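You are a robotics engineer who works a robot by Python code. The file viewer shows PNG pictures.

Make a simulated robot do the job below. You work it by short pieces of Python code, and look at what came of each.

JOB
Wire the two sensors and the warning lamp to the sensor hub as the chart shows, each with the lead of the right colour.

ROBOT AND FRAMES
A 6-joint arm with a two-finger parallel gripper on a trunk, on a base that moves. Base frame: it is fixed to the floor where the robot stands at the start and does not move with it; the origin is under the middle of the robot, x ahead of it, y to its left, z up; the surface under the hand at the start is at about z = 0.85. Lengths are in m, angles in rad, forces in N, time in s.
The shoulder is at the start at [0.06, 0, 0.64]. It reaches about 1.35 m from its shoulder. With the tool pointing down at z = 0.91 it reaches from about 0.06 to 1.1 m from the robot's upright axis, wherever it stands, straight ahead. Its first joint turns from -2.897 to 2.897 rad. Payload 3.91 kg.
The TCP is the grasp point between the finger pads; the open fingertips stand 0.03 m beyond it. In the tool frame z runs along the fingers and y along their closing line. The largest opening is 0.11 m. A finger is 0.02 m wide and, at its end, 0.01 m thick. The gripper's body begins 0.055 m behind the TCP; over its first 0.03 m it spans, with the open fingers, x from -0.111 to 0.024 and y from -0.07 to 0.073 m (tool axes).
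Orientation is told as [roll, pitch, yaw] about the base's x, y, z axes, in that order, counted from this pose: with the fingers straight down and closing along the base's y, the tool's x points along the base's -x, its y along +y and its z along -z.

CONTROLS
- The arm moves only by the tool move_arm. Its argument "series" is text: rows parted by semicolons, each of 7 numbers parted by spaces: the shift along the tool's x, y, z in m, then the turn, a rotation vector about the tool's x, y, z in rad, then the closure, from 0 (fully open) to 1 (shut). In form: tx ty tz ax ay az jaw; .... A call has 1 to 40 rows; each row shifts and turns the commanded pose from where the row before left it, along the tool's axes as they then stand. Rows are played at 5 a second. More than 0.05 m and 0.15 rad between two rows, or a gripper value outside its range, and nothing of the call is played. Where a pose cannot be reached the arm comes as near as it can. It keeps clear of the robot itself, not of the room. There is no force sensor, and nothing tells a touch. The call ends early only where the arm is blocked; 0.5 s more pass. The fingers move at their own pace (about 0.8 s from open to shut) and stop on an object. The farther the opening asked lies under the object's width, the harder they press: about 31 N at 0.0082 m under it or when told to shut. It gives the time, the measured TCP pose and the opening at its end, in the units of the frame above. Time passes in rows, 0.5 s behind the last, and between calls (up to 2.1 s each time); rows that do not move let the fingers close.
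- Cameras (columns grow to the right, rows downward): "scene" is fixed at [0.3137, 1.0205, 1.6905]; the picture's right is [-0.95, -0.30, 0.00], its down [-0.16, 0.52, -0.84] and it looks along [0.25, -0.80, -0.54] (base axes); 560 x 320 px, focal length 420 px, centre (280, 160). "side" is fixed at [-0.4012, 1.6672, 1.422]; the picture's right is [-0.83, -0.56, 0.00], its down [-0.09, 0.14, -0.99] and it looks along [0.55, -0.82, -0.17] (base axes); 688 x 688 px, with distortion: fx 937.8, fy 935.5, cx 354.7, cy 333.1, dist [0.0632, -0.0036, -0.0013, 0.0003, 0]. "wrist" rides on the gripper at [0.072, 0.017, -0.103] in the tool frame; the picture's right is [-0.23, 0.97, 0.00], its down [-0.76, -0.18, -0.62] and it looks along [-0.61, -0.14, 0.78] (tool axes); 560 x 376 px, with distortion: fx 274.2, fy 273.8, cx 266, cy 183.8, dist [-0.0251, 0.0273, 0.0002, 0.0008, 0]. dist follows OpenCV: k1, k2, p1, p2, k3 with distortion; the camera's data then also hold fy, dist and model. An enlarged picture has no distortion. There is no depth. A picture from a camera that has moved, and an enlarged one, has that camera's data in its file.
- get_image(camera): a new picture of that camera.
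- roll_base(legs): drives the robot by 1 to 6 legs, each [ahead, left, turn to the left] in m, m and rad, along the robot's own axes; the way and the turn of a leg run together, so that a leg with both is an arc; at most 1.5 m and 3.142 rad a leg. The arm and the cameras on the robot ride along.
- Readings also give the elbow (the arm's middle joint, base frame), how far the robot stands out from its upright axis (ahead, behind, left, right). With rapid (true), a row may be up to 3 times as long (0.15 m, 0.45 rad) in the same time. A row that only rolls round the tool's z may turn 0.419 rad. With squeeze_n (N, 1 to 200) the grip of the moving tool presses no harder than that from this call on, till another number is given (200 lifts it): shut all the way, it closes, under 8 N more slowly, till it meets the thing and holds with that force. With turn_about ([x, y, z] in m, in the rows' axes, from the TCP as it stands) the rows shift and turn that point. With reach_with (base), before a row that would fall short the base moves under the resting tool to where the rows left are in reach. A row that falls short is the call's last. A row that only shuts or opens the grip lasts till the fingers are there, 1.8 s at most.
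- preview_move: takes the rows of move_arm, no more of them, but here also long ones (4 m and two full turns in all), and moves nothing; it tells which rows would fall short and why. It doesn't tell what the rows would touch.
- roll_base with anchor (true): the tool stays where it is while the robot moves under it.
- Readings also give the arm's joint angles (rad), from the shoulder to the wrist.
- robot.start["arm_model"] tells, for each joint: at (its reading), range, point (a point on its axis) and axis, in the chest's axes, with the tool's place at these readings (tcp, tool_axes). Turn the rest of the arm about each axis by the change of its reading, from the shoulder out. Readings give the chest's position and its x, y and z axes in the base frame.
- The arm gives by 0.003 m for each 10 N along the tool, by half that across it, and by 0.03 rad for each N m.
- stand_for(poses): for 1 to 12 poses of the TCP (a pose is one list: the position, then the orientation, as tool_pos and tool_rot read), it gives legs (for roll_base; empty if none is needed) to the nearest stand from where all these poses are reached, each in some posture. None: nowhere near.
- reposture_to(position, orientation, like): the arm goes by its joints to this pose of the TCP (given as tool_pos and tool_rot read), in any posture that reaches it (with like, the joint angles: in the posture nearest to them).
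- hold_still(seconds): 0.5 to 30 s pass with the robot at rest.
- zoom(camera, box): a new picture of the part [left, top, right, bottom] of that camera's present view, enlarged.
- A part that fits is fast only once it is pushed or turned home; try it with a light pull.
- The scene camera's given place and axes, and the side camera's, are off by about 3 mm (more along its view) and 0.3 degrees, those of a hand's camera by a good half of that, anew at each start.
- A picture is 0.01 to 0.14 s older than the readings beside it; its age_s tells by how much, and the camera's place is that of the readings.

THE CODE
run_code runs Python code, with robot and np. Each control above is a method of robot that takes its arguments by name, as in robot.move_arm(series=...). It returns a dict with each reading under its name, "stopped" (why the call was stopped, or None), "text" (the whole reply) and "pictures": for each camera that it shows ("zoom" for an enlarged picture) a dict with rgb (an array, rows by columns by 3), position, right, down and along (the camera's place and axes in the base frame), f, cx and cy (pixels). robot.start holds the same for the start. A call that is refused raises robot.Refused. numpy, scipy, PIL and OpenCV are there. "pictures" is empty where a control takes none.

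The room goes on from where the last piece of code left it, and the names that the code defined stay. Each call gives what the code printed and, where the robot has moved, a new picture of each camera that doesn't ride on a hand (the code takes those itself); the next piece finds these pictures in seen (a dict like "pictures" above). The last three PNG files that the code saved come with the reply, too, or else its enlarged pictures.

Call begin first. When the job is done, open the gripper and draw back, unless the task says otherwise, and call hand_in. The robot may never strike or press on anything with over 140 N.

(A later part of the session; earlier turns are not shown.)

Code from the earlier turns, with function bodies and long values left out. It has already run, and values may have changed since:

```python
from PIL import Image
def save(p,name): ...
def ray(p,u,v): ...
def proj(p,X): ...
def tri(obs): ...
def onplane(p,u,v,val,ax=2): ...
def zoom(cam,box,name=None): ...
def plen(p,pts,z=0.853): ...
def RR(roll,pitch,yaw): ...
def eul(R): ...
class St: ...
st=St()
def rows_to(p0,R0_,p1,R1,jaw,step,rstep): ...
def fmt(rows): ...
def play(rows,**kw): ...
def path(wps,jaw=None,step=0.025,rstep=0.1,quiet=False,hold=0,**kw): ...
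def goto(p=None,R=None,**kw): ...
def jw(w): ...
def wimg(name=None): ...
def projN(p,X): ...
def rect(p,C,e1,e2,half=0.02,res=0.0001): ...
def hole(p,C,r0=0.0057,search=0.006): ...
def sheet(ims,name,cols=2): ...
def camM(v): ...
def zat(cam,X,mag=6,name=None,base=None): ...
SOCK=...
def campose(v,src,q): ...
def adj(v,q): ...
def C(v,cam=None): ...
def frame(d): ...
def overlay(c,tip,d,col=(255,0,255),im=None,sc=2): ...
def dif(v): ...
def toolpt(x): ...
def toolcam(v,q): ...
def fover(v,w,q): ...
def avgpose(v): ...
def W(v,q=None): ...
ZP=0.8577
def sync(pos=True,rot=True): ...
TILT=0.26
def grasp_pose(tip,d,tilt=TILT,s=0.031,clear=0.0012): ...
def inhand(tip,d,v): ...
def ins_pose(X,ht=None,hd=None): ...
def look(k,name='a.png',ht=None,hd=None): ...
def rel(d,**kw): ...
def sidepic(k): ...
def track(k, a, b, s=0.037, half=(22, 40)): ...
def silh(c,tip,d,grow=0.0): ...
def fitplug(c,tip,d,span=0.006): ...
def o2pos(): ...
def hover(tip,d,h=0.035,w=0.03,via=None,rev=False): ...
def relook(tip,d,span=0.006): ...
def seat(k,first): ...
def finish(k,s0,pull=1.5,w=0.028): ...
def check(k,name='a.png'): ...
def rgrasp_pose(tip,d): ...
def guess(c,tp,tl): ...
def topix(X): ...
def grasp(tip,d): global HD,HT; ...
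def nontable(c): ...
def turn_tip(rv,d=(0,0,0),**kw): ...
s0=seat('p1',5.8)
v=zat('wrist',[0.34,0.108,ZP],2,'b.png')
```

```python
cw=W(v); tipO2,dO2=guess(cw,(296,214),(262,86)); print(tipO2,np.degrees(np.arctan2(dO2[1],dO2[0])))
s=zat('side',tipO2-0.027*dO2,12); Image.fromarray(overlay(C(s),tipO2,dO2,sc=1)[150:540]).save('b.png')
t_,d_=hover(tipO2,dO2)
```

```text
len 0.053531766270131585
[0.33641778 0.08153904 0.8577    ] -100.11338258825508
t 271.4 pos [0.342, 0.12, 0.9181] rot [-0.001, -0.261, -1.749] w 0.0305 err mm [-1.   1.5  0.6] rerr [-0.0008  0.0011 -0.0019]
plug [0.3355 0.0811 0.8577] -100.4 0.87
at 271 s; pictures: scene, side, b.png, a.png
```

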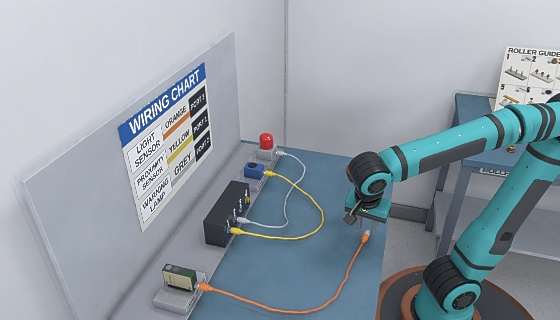

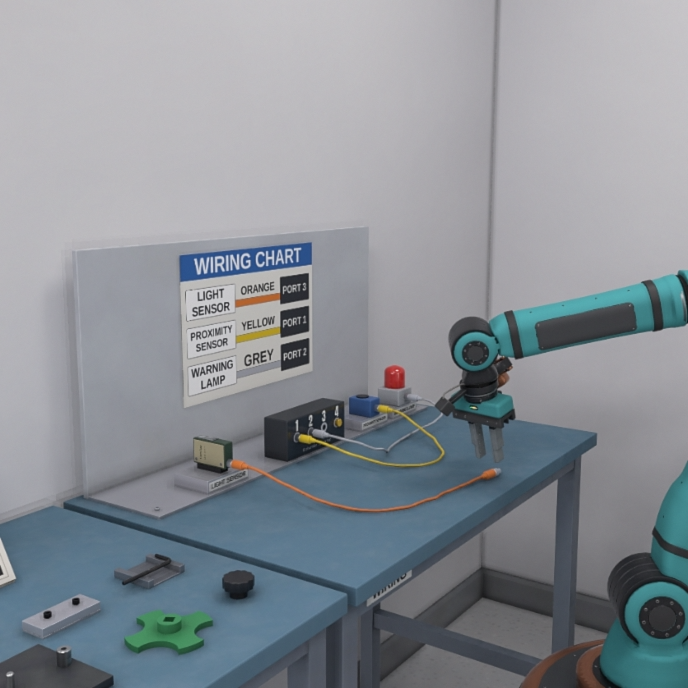

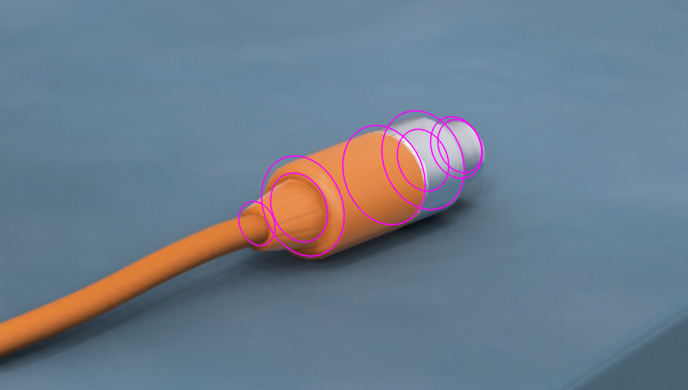

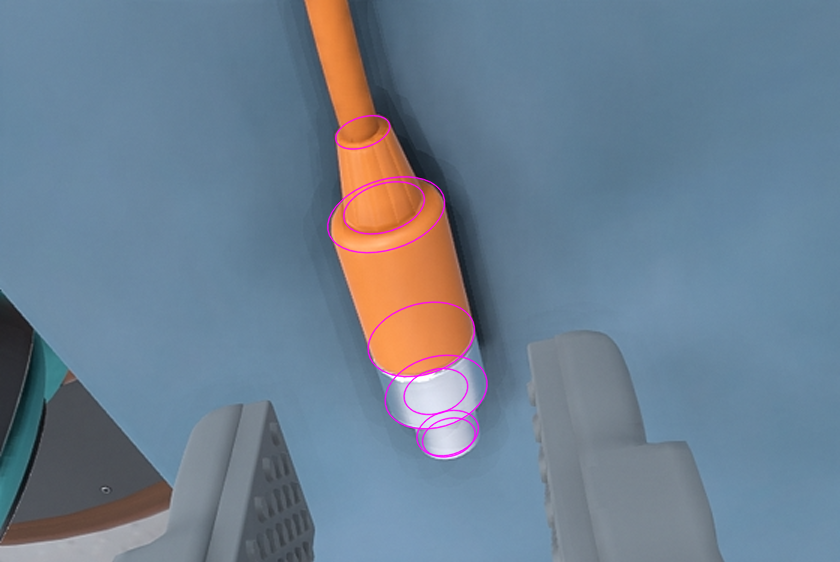

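```python
tipO2,dO2=t_,d_
grasp(tipO2,dO2)
Pi,Ri=ins_pose(SOCK['p3']-[0.015,0,0])
path([(st.p+[0.01,0.005,0.06],None),([0.45,0.125,0.975],RR(0,-TILT,-0.9)),([0.56,0.135,0.975],RR(0,-TILT,-0.25)),(Pi+[-0.012,0,0.03],Ri),(Pi+[-0.01,0,0.004],Ri)],step=0.015,rstep=0.08,hold=1); sync(rot=False)
goto(Pi,Ri,step=0.006,hold=2); sync()
L=look('p3','b.png')
```

```text
t 273.4 pos [0.3428, 0.1185, 0.8838] rot [-0.005, -0.263, -1.756] w 0.0305 err mm [0.5 0.5 1.3] rerr [-0.0021  0.0053 -0.0047]
refit [-0. -0.  0.] 0.87947243
t 274.8 pos [0.3426, 0.1181, 0.884] rot [-0.007, -0.26, -1.756] w 0.0146 err mm [-0.2  0.3  0.4] rerr [0.0023 0.0014 0.0001]
before close [-0.0295 -0.0003  0.0347] [-0.966  0.005  0.259]
t 282.0 pos [0.6409, 0.145, 0.9293] rot [0.003, -0.263, -0.003] w 0.0147 err mm [-0.5  0.3 -0.2] rerr [ 0.0029 -0.0011 -0.0002]
t 283.0 pos [0.6519, 0.1452, 0.9253] rot [0.003, -0.263, -0.003] w 0.0147 err mm [ 0.5  0.5 -0.2] rerr [ 0.0029 -0.0011 -0.0002]
tip-sock mm [-14.8   0.4  -0.3] dir [ 1.    -0.001  0.001]
at 283 s; pictures: scene, side, a.png, b.png
```

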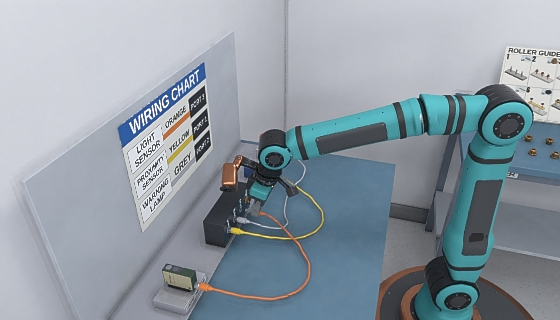

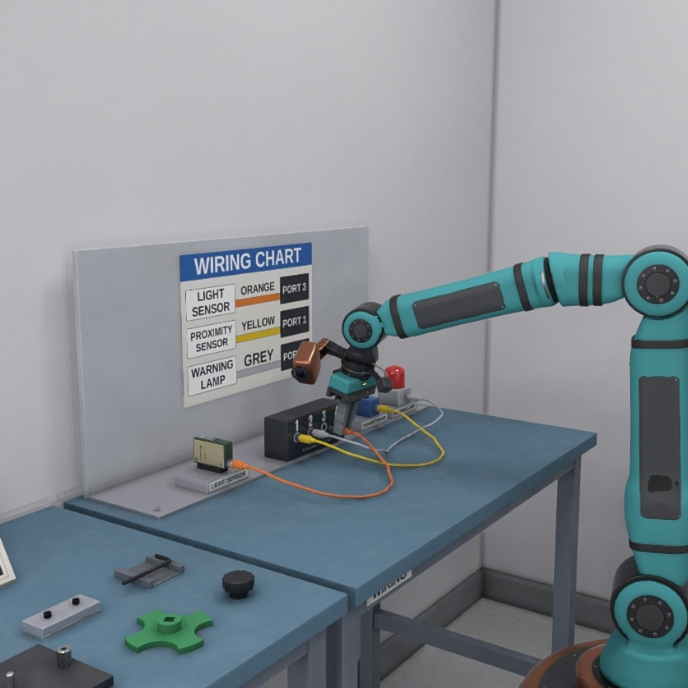

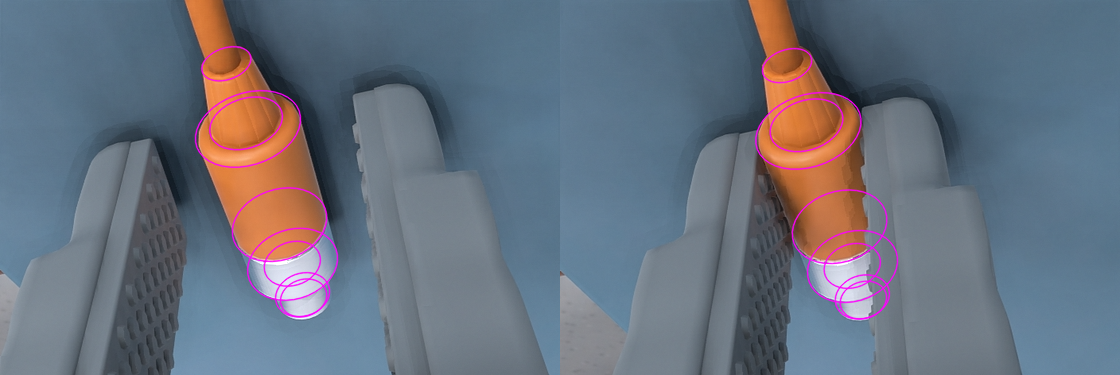

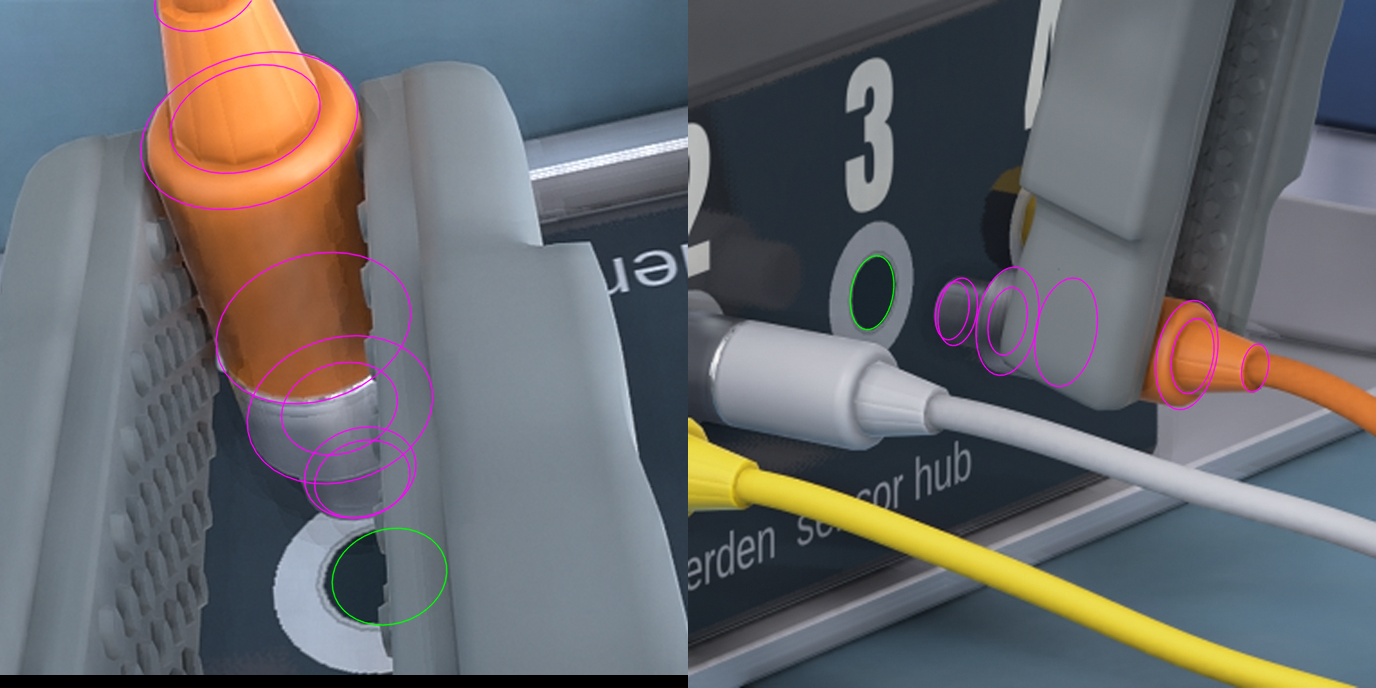

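```python
rel([11.5,-1.0,0.4],step=0.004,hold=2)
L=look('p3','a.png')
```

```text
t 284.1 pos [0.6632, 0.1459, 0.9251] rot [0.003, -0.263, -0.003] w 0.0147 err mm [ 0.2  1.8 -0.4] rerr [0.0003 0.0002 0.0004]
tip-sock mm [-3.   0.8  0. ] dir [ 1. -0.  0.]
at 284 s; pictures: scene, side, a.png
```

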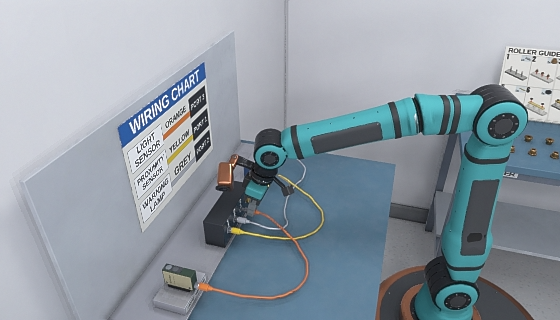

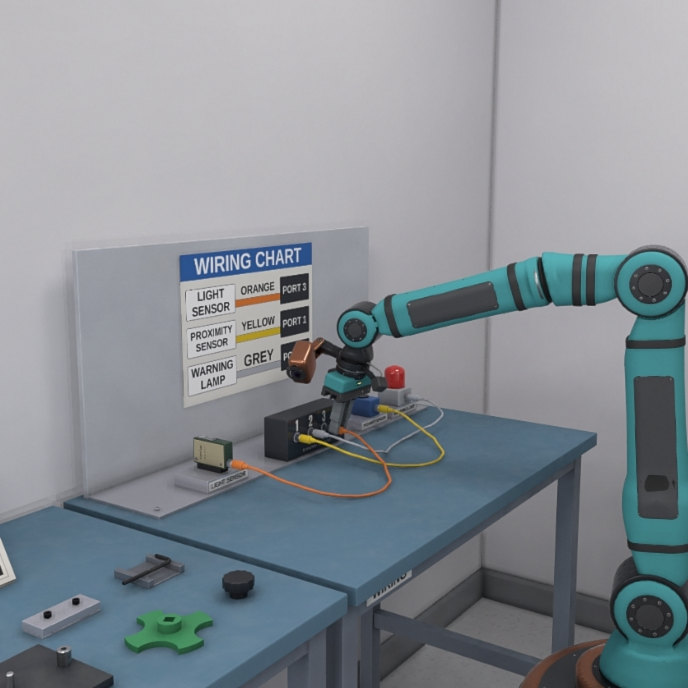

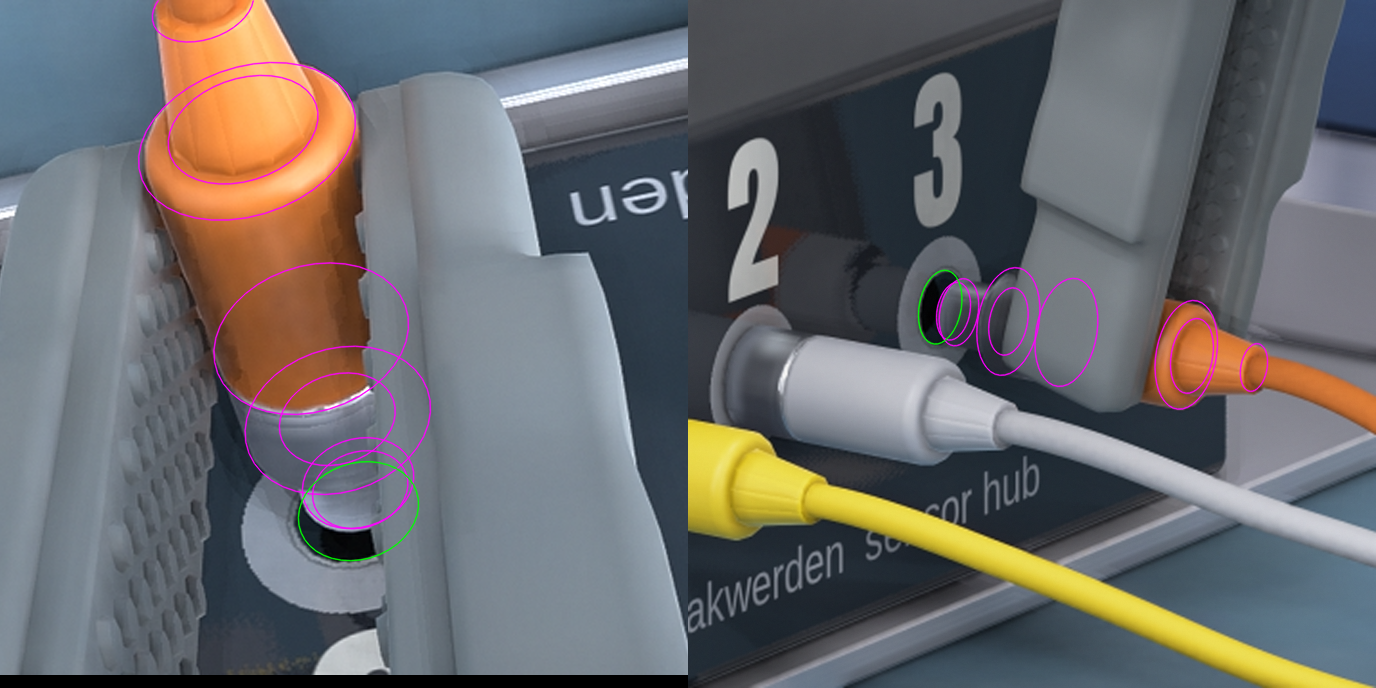

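```python
rel([1.3,-0.7,0.2],step=0.002,hold=2)
L=look('p3','a.png')
rel([6,0,0],step=0.002,hold=1)
L=look('p3','b.png')
```

```text
t 284.8 pos [0.6628, 0.1445, 0.926] rot [0.003, -0.263, -0.003] w 0.0147 err mm [-1.5  1.1  0.3] rerr [0.0003 0.0002 0.0004]
tip-sock mm [-2.9  0.4  1.1] dir [ 1.    -0.     0.001]
t 285.9 pos [0.6689, 0.1452, 0.926] rot [0.003, -0.256, -0.004] w 0.0147 err mm [-1.4  1.8  0.3] rerr [ 0.0004  0.0072 -0.0006]
tip-sock mm [ 1.7 -0.1 -0.1] dir [ 1.     0.    -0.005]
at 286 s; pictures: scene, side, a.png, b.png
```

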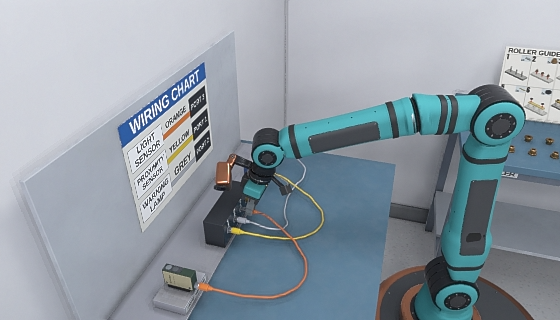

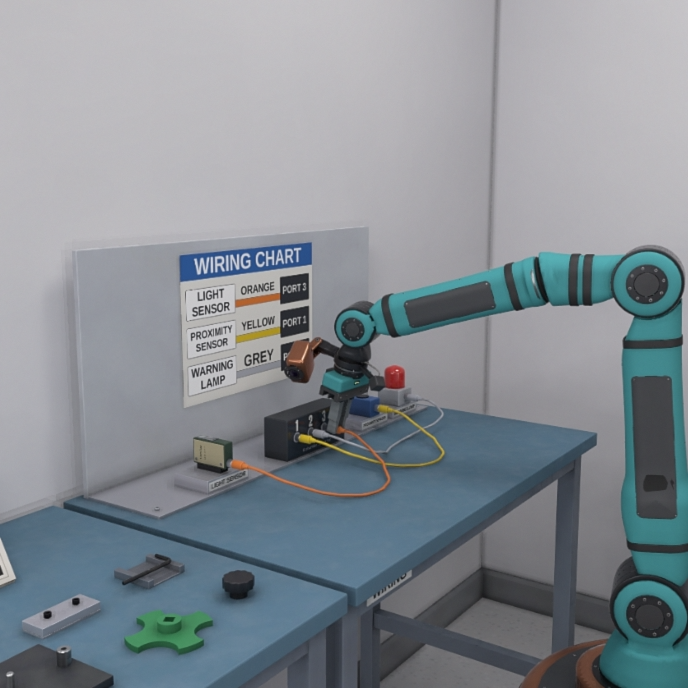

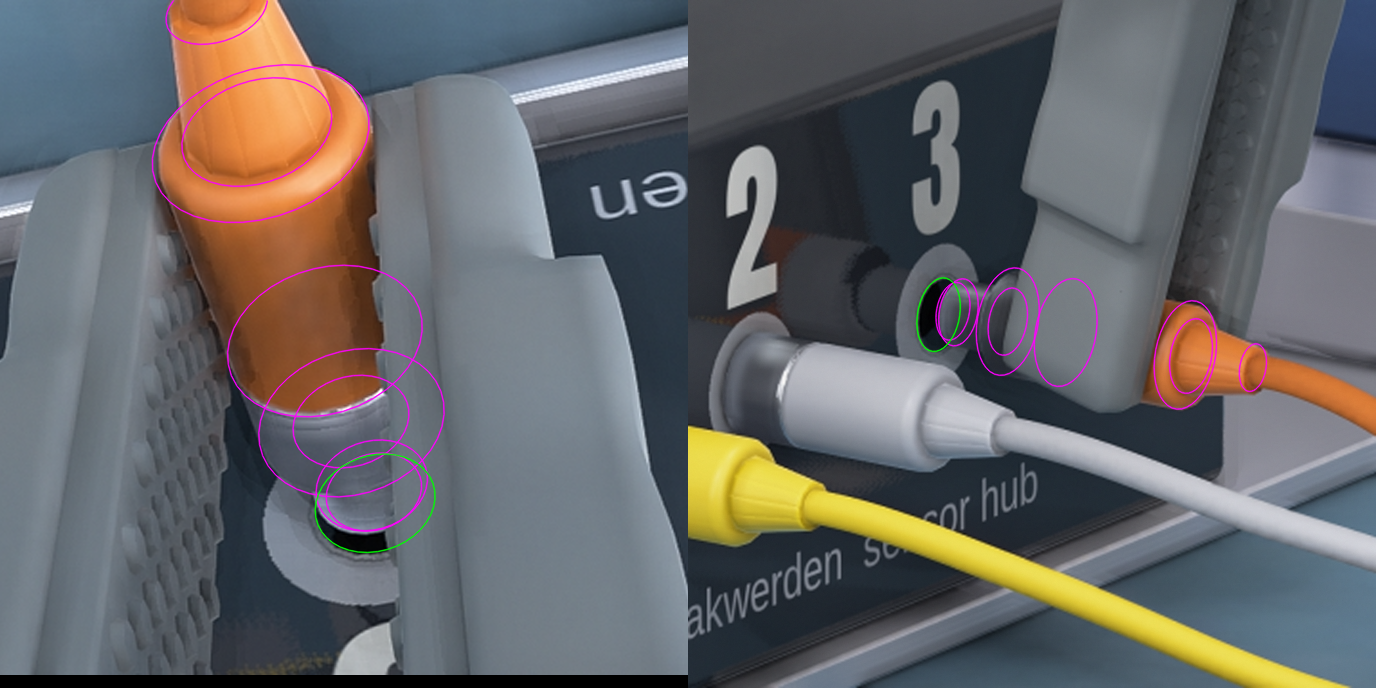

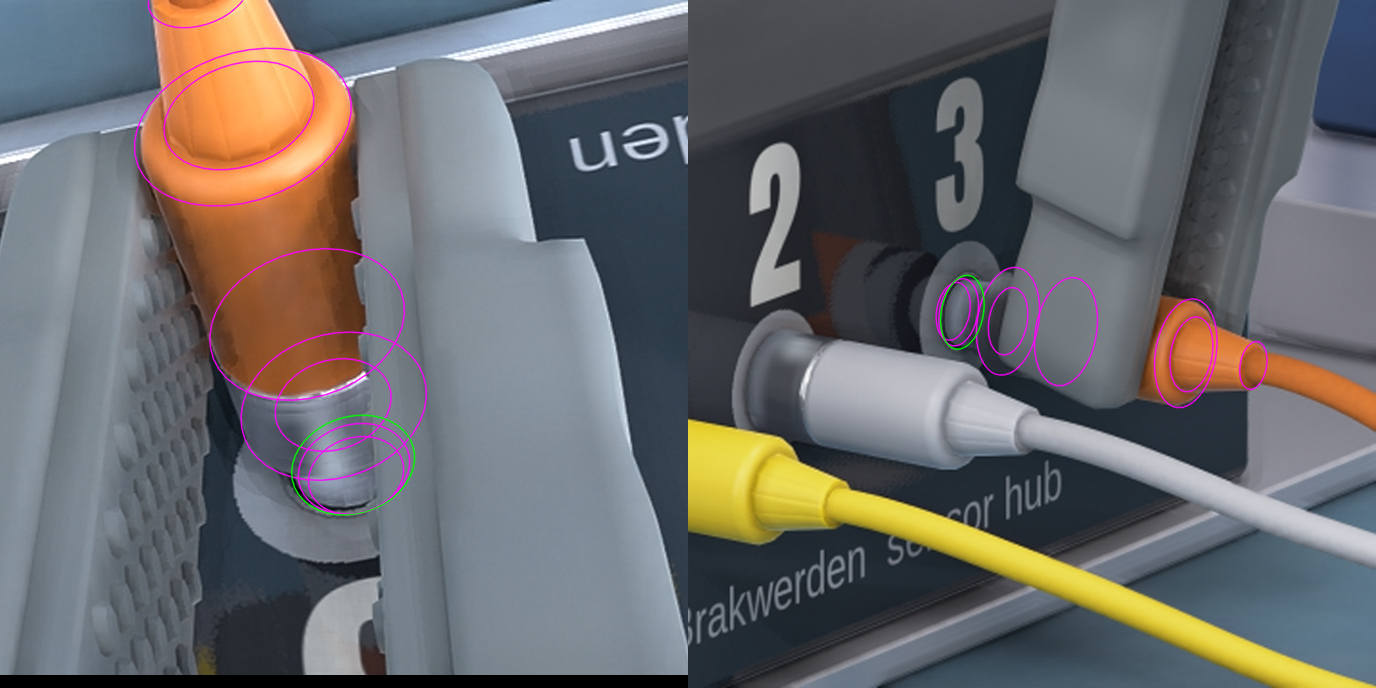

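```python
sa=sidepic('p3')
rel([3,0,0],step=0.001,hold=1); sb=sidepic('p3'); m=track('p3',sa,sb,s=0.043); print(m)
if m[0]>1.2:
    s0=seat('p3',4.3)
L=look('p3','a.png')
```

```text
t 287.0 pos [0.6705, 0.1445, 0.9265] rot [0.002, -0.252, -0.001] w 0.0146 err mm [-2.8  1.1  0.8] rerr [-0.0006  0.0112  0.0021]
[1.69 0.15]
t 288.2 pos [0.6745, 0.1441, 0.9269] rot [0.0, -0.252, 0.002] w 0.0146 err mm [-3.1  0.7  1.2] rerr [-0.0025  0.0112  0.0046]
t 289.1 pos [0.6765, 0.1449, 0.9256] rot [-0.002, -0.252, 0.0] w 0.0146 err mm [-3.1  1.5 -0.1] rerr [-0.0045  0.0112  0.0021]
  push 2 plug moved x,z [ 2.31 -0.05]
t 289.8 pos [0.6766, 0.1449, 0.9257] rot [-0.002, -0.251, 0.0] w 0.0146 err mm [-4.5  1.5  0. ] rerr [-0.0045  0.0122  0.0021]
  push 1.5 plug moved x,z [2.2  0.08]
t 290.5 pos [0.6767, 0.1448, 0.9258] rot [-0.001, -0.247, 0.002] w 0.0146 err mm [-5.9  1.4  0.1] rerr [-0.0035  0.0162  0.0044]
  push 1.5 plug moved x,z [2.15 0.22]
t 291.4 pos [0.6765, 0.1448, 0.9255] rot [0.0, -0.258, 0.002] w 0.0147 err mm [-2.1  1.4 -0.2] rerr [-0.0025  0.0052  0.0046]
  back -4 plug moved x,z [ 2.19 -0.16]
t 291.9 pos [0.6764, 0.1448, 0.9254] rot [0.001, -0.258, 0.001] w 0.0147 err mm [-0.7  1.4 -0.3] rerr [-0.0016  0.0052  0.0039]
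  back -1.5 plug moved x,z [ 2.18 -0.28]
tip-sock mm [ 9.5  0.3 -0.1] dir [ 1.     0.002 -0.004]
at 292 s; pictures: scene, side, a.png
```

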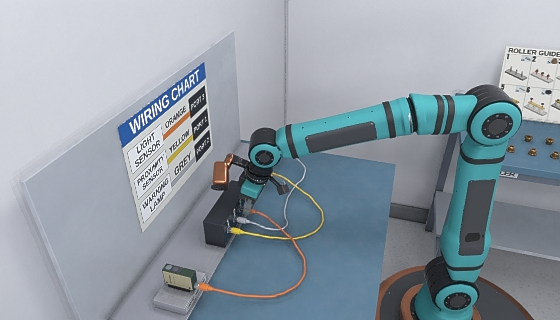

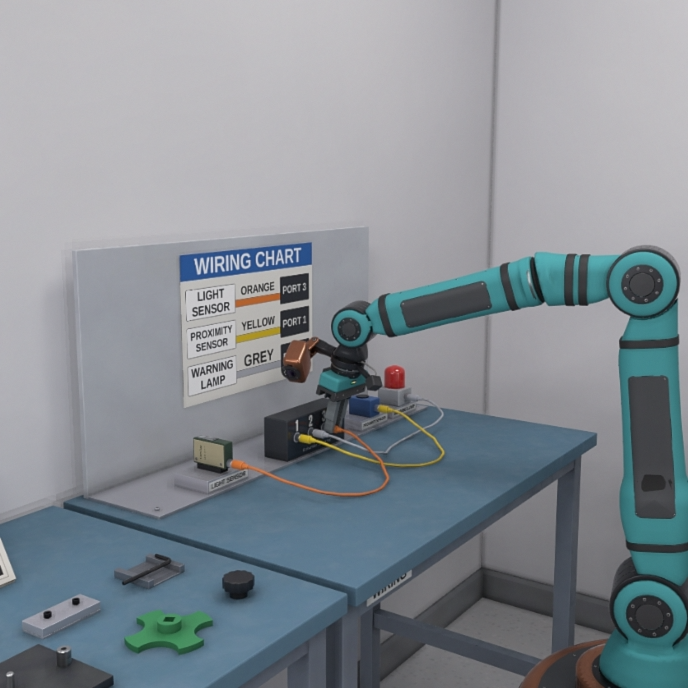

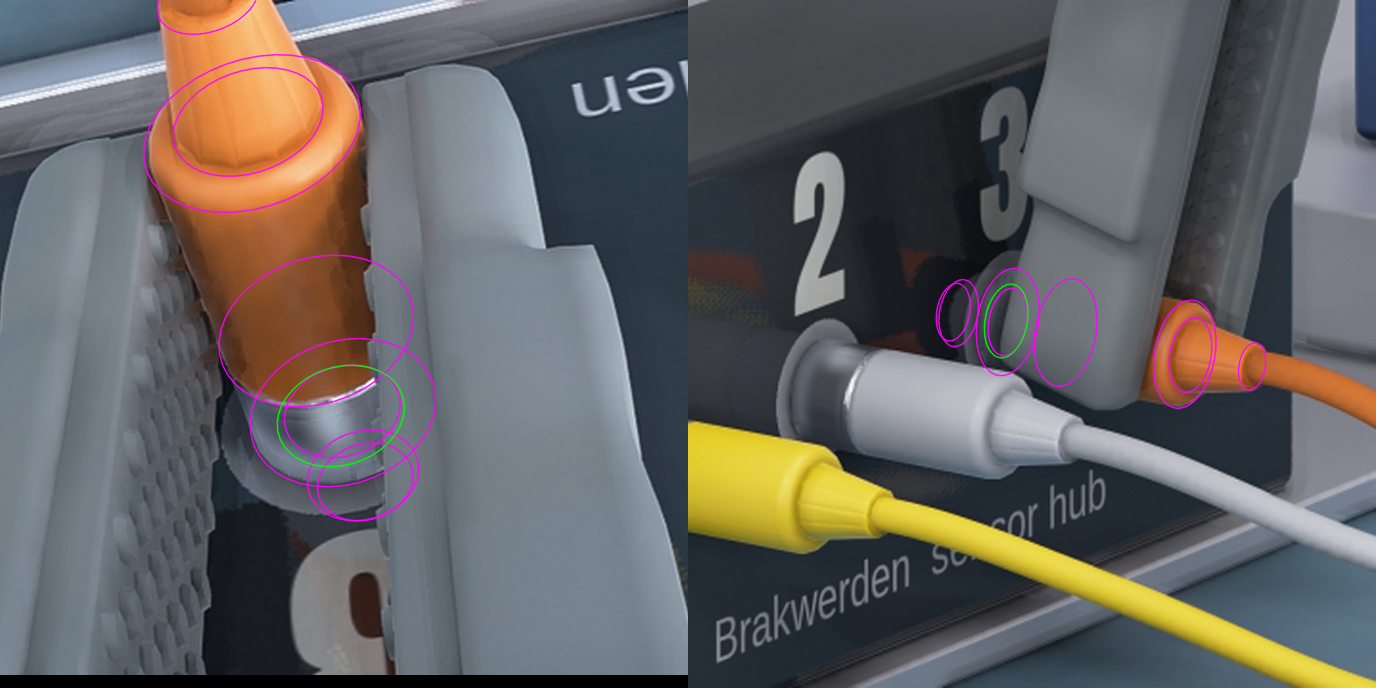

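```python
finish('p3',s0,pull=1.2)
goto(st.p+[-0.01,0,0.05],None,jaw=0.0,hold=2,quiet=True)
ims=[]
for k in ['light','p1','p2','p3','prox','lamp']:
    s=SOCK[k]
    goto([0.725,s[1]-0.01,1.045],RR(0,0.3,0),hold=2,quiet=True,step=0.03)
    v=zat('wrist',s-[0.012,0,0],6); print(k,(W(v)['position']-s).round(3)); ims.append(v['rgb'])
sheet(ims[:3],'b.png',3); sheet(ims[3:],'c.png',3)
```

```text
t 292.6 pos [0.6762, 0.1448, 0.9252] rot [0.0, -0.266, 0.0] w 0.0147 err mm [ 0.3  1.4 -0.5] rerr [-0.0026 -0.0028  0.0026]
  pull: plug moved x,z [ 2.32 -0.61]
t 293.3 pos [0.6764, 0.1449, 0.9254] rot [0.0, -0.258, 0.0] w 0.0147 err mm [-3.2  1.5 -0.3] rerr [-0.0025  0.0052  0.0026]
  push: plug moved x,z [ 2.33 -0.28]
t 296.7 pos [0.6658, 0.1446, 0.9863] rot [0.002, -0.27, 0.001] w 0.0286 err mm [-1.8  1.2  0.6] rerr [-0.0006 -0.0068  0.0041]
  free: plug moved x,z [ 2.36 -0.4 ]
light [-0.018  0.008  0.265]
p1 [-0.018  0.007  0.266]
p2 [-0.019  0.006  0.267]
p3 [-0.019  0.006  0.267]
prox [-0.018  0.006  0.265]
lamp [-0.018  0.006  0.266]
at 309 s; pictures: scene, side, a.png, b.png, c.png
```

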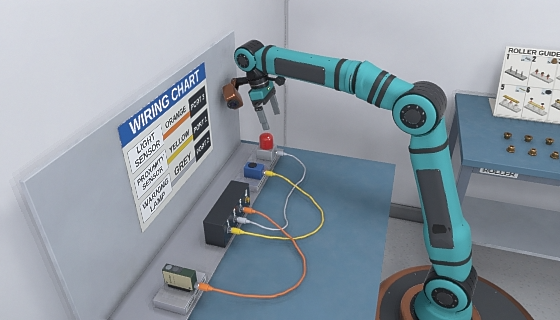

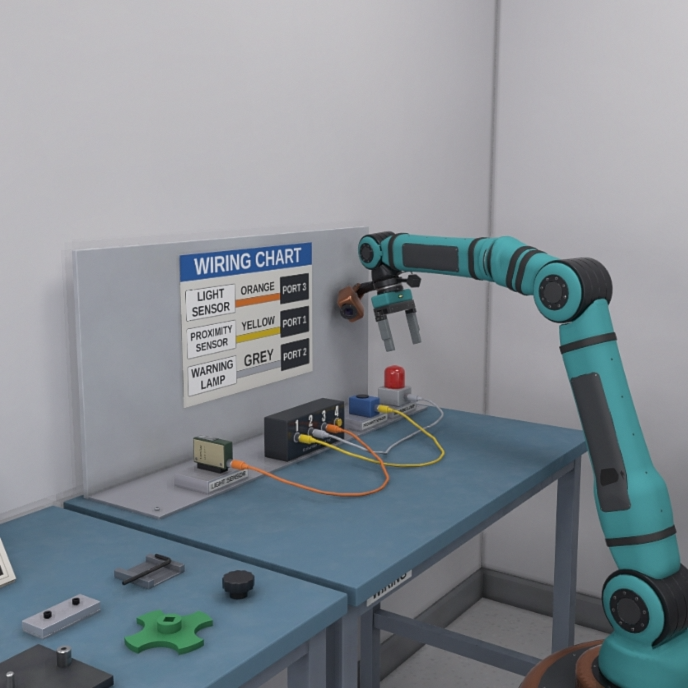

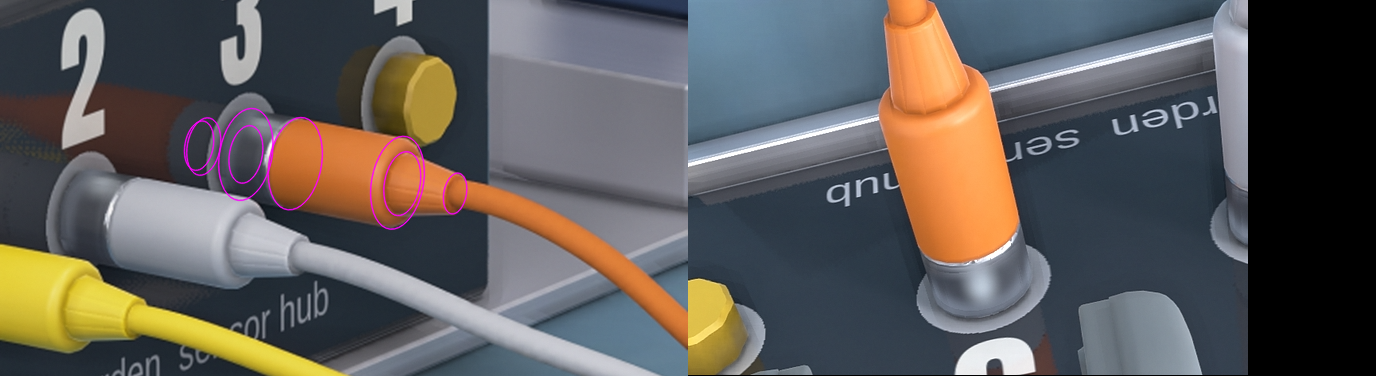

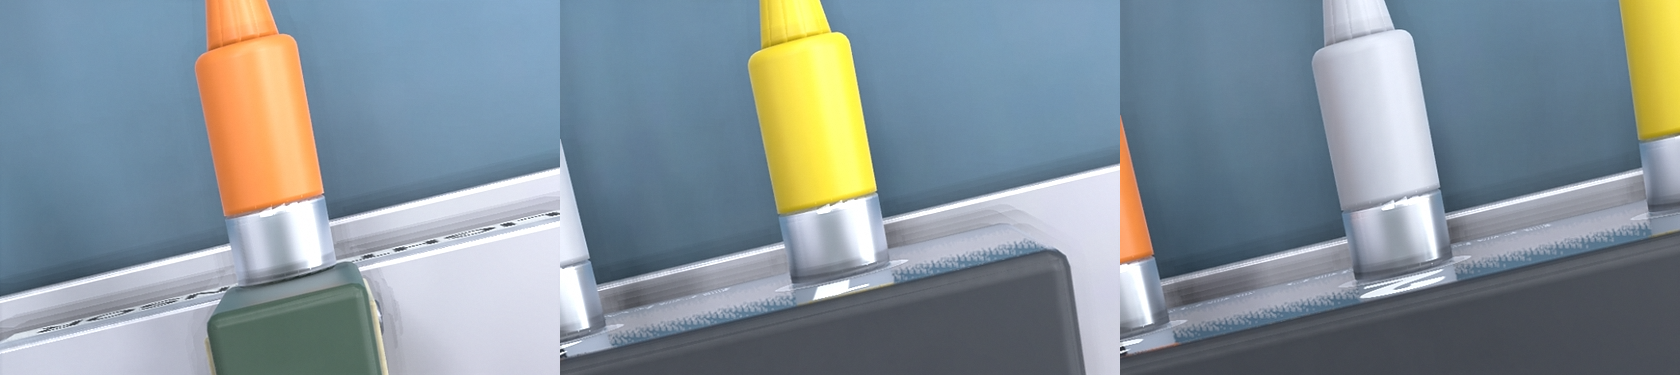

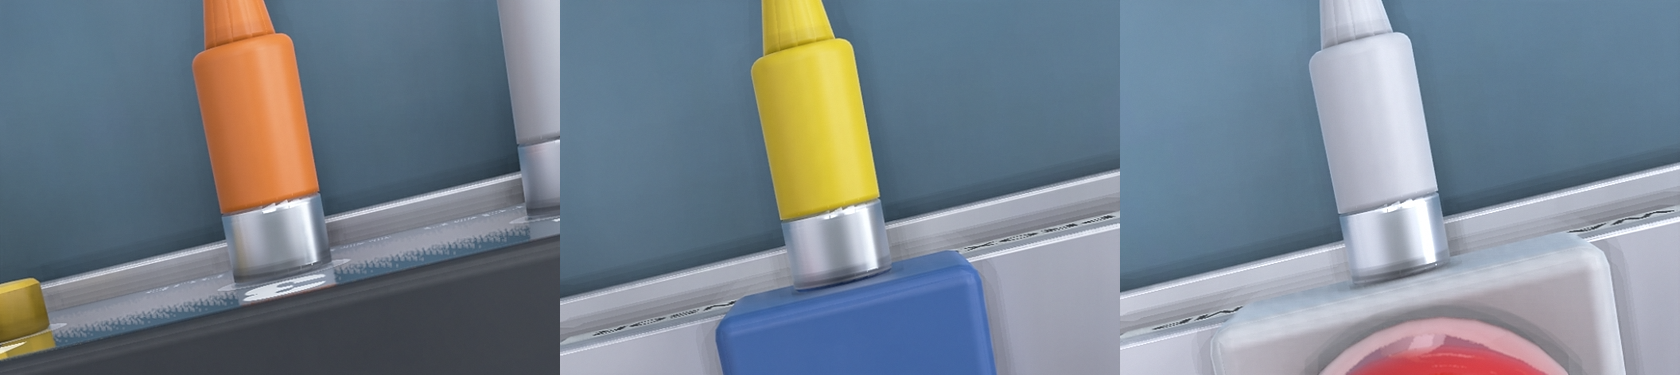

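```python
goto([0.50,-0.25,1.12],RR(0,0,0),jaw=0.0,step=0.03,hold=1)
A={k:sidepic(k) for k in SOCK}
robot.hold_still(seconds=8)
for k in SOCK: print(k,track(k,A[k],sidepic(k)))
zoom('side',[170,330,470,520],'a.png'); zoom('scene',[140,125,400,320],'b.png');
```

```text
t 311.5 pos [0.4996, -0.2526, 1.1206] rot [-0.001, 0.01, 0.001] w 0.1095 err mm [-0.4 -2.6  0.6] rerr [-0.001  0.01   0.001]
p1 [ 0. -0.]
p2 [ 0. -0.]
p3 [ 0. -0.]
prox [ 0. -0.]
lamp [-0.  0.]
light [ 0. -0.]
at 319 s; pictures: scene, side, a.png, b.png
```

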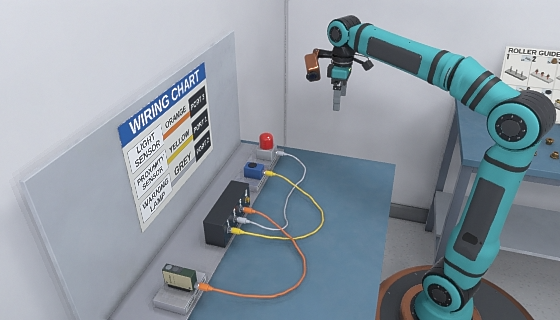

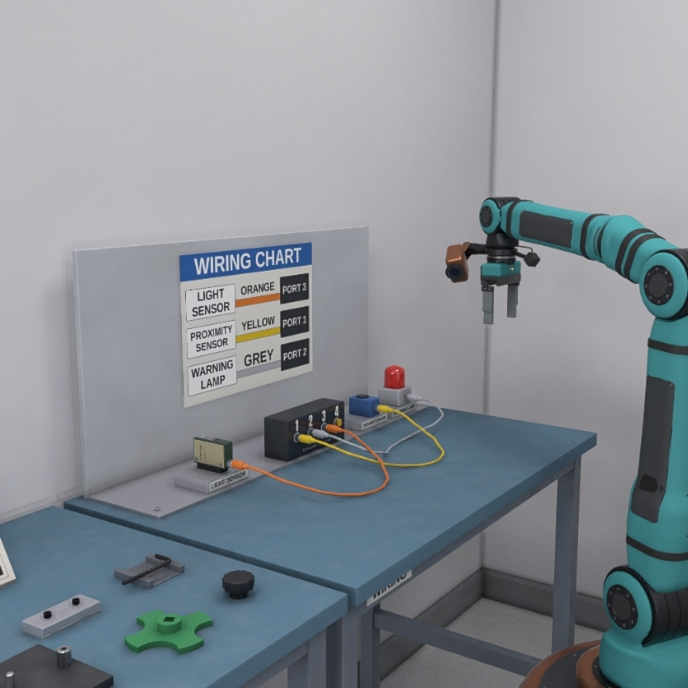

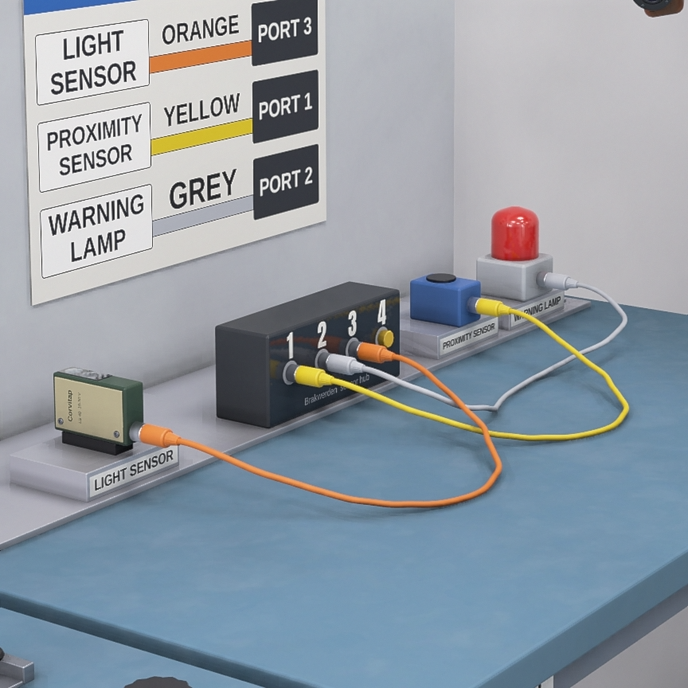

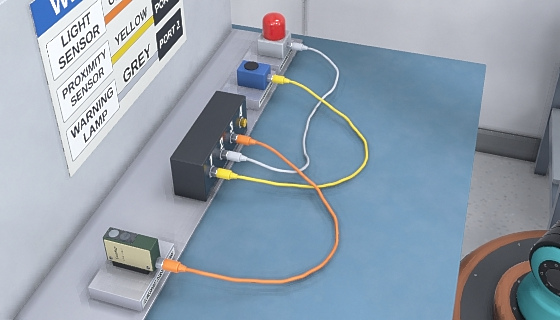

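Request:
hand_in()

```text
Handed in.
```

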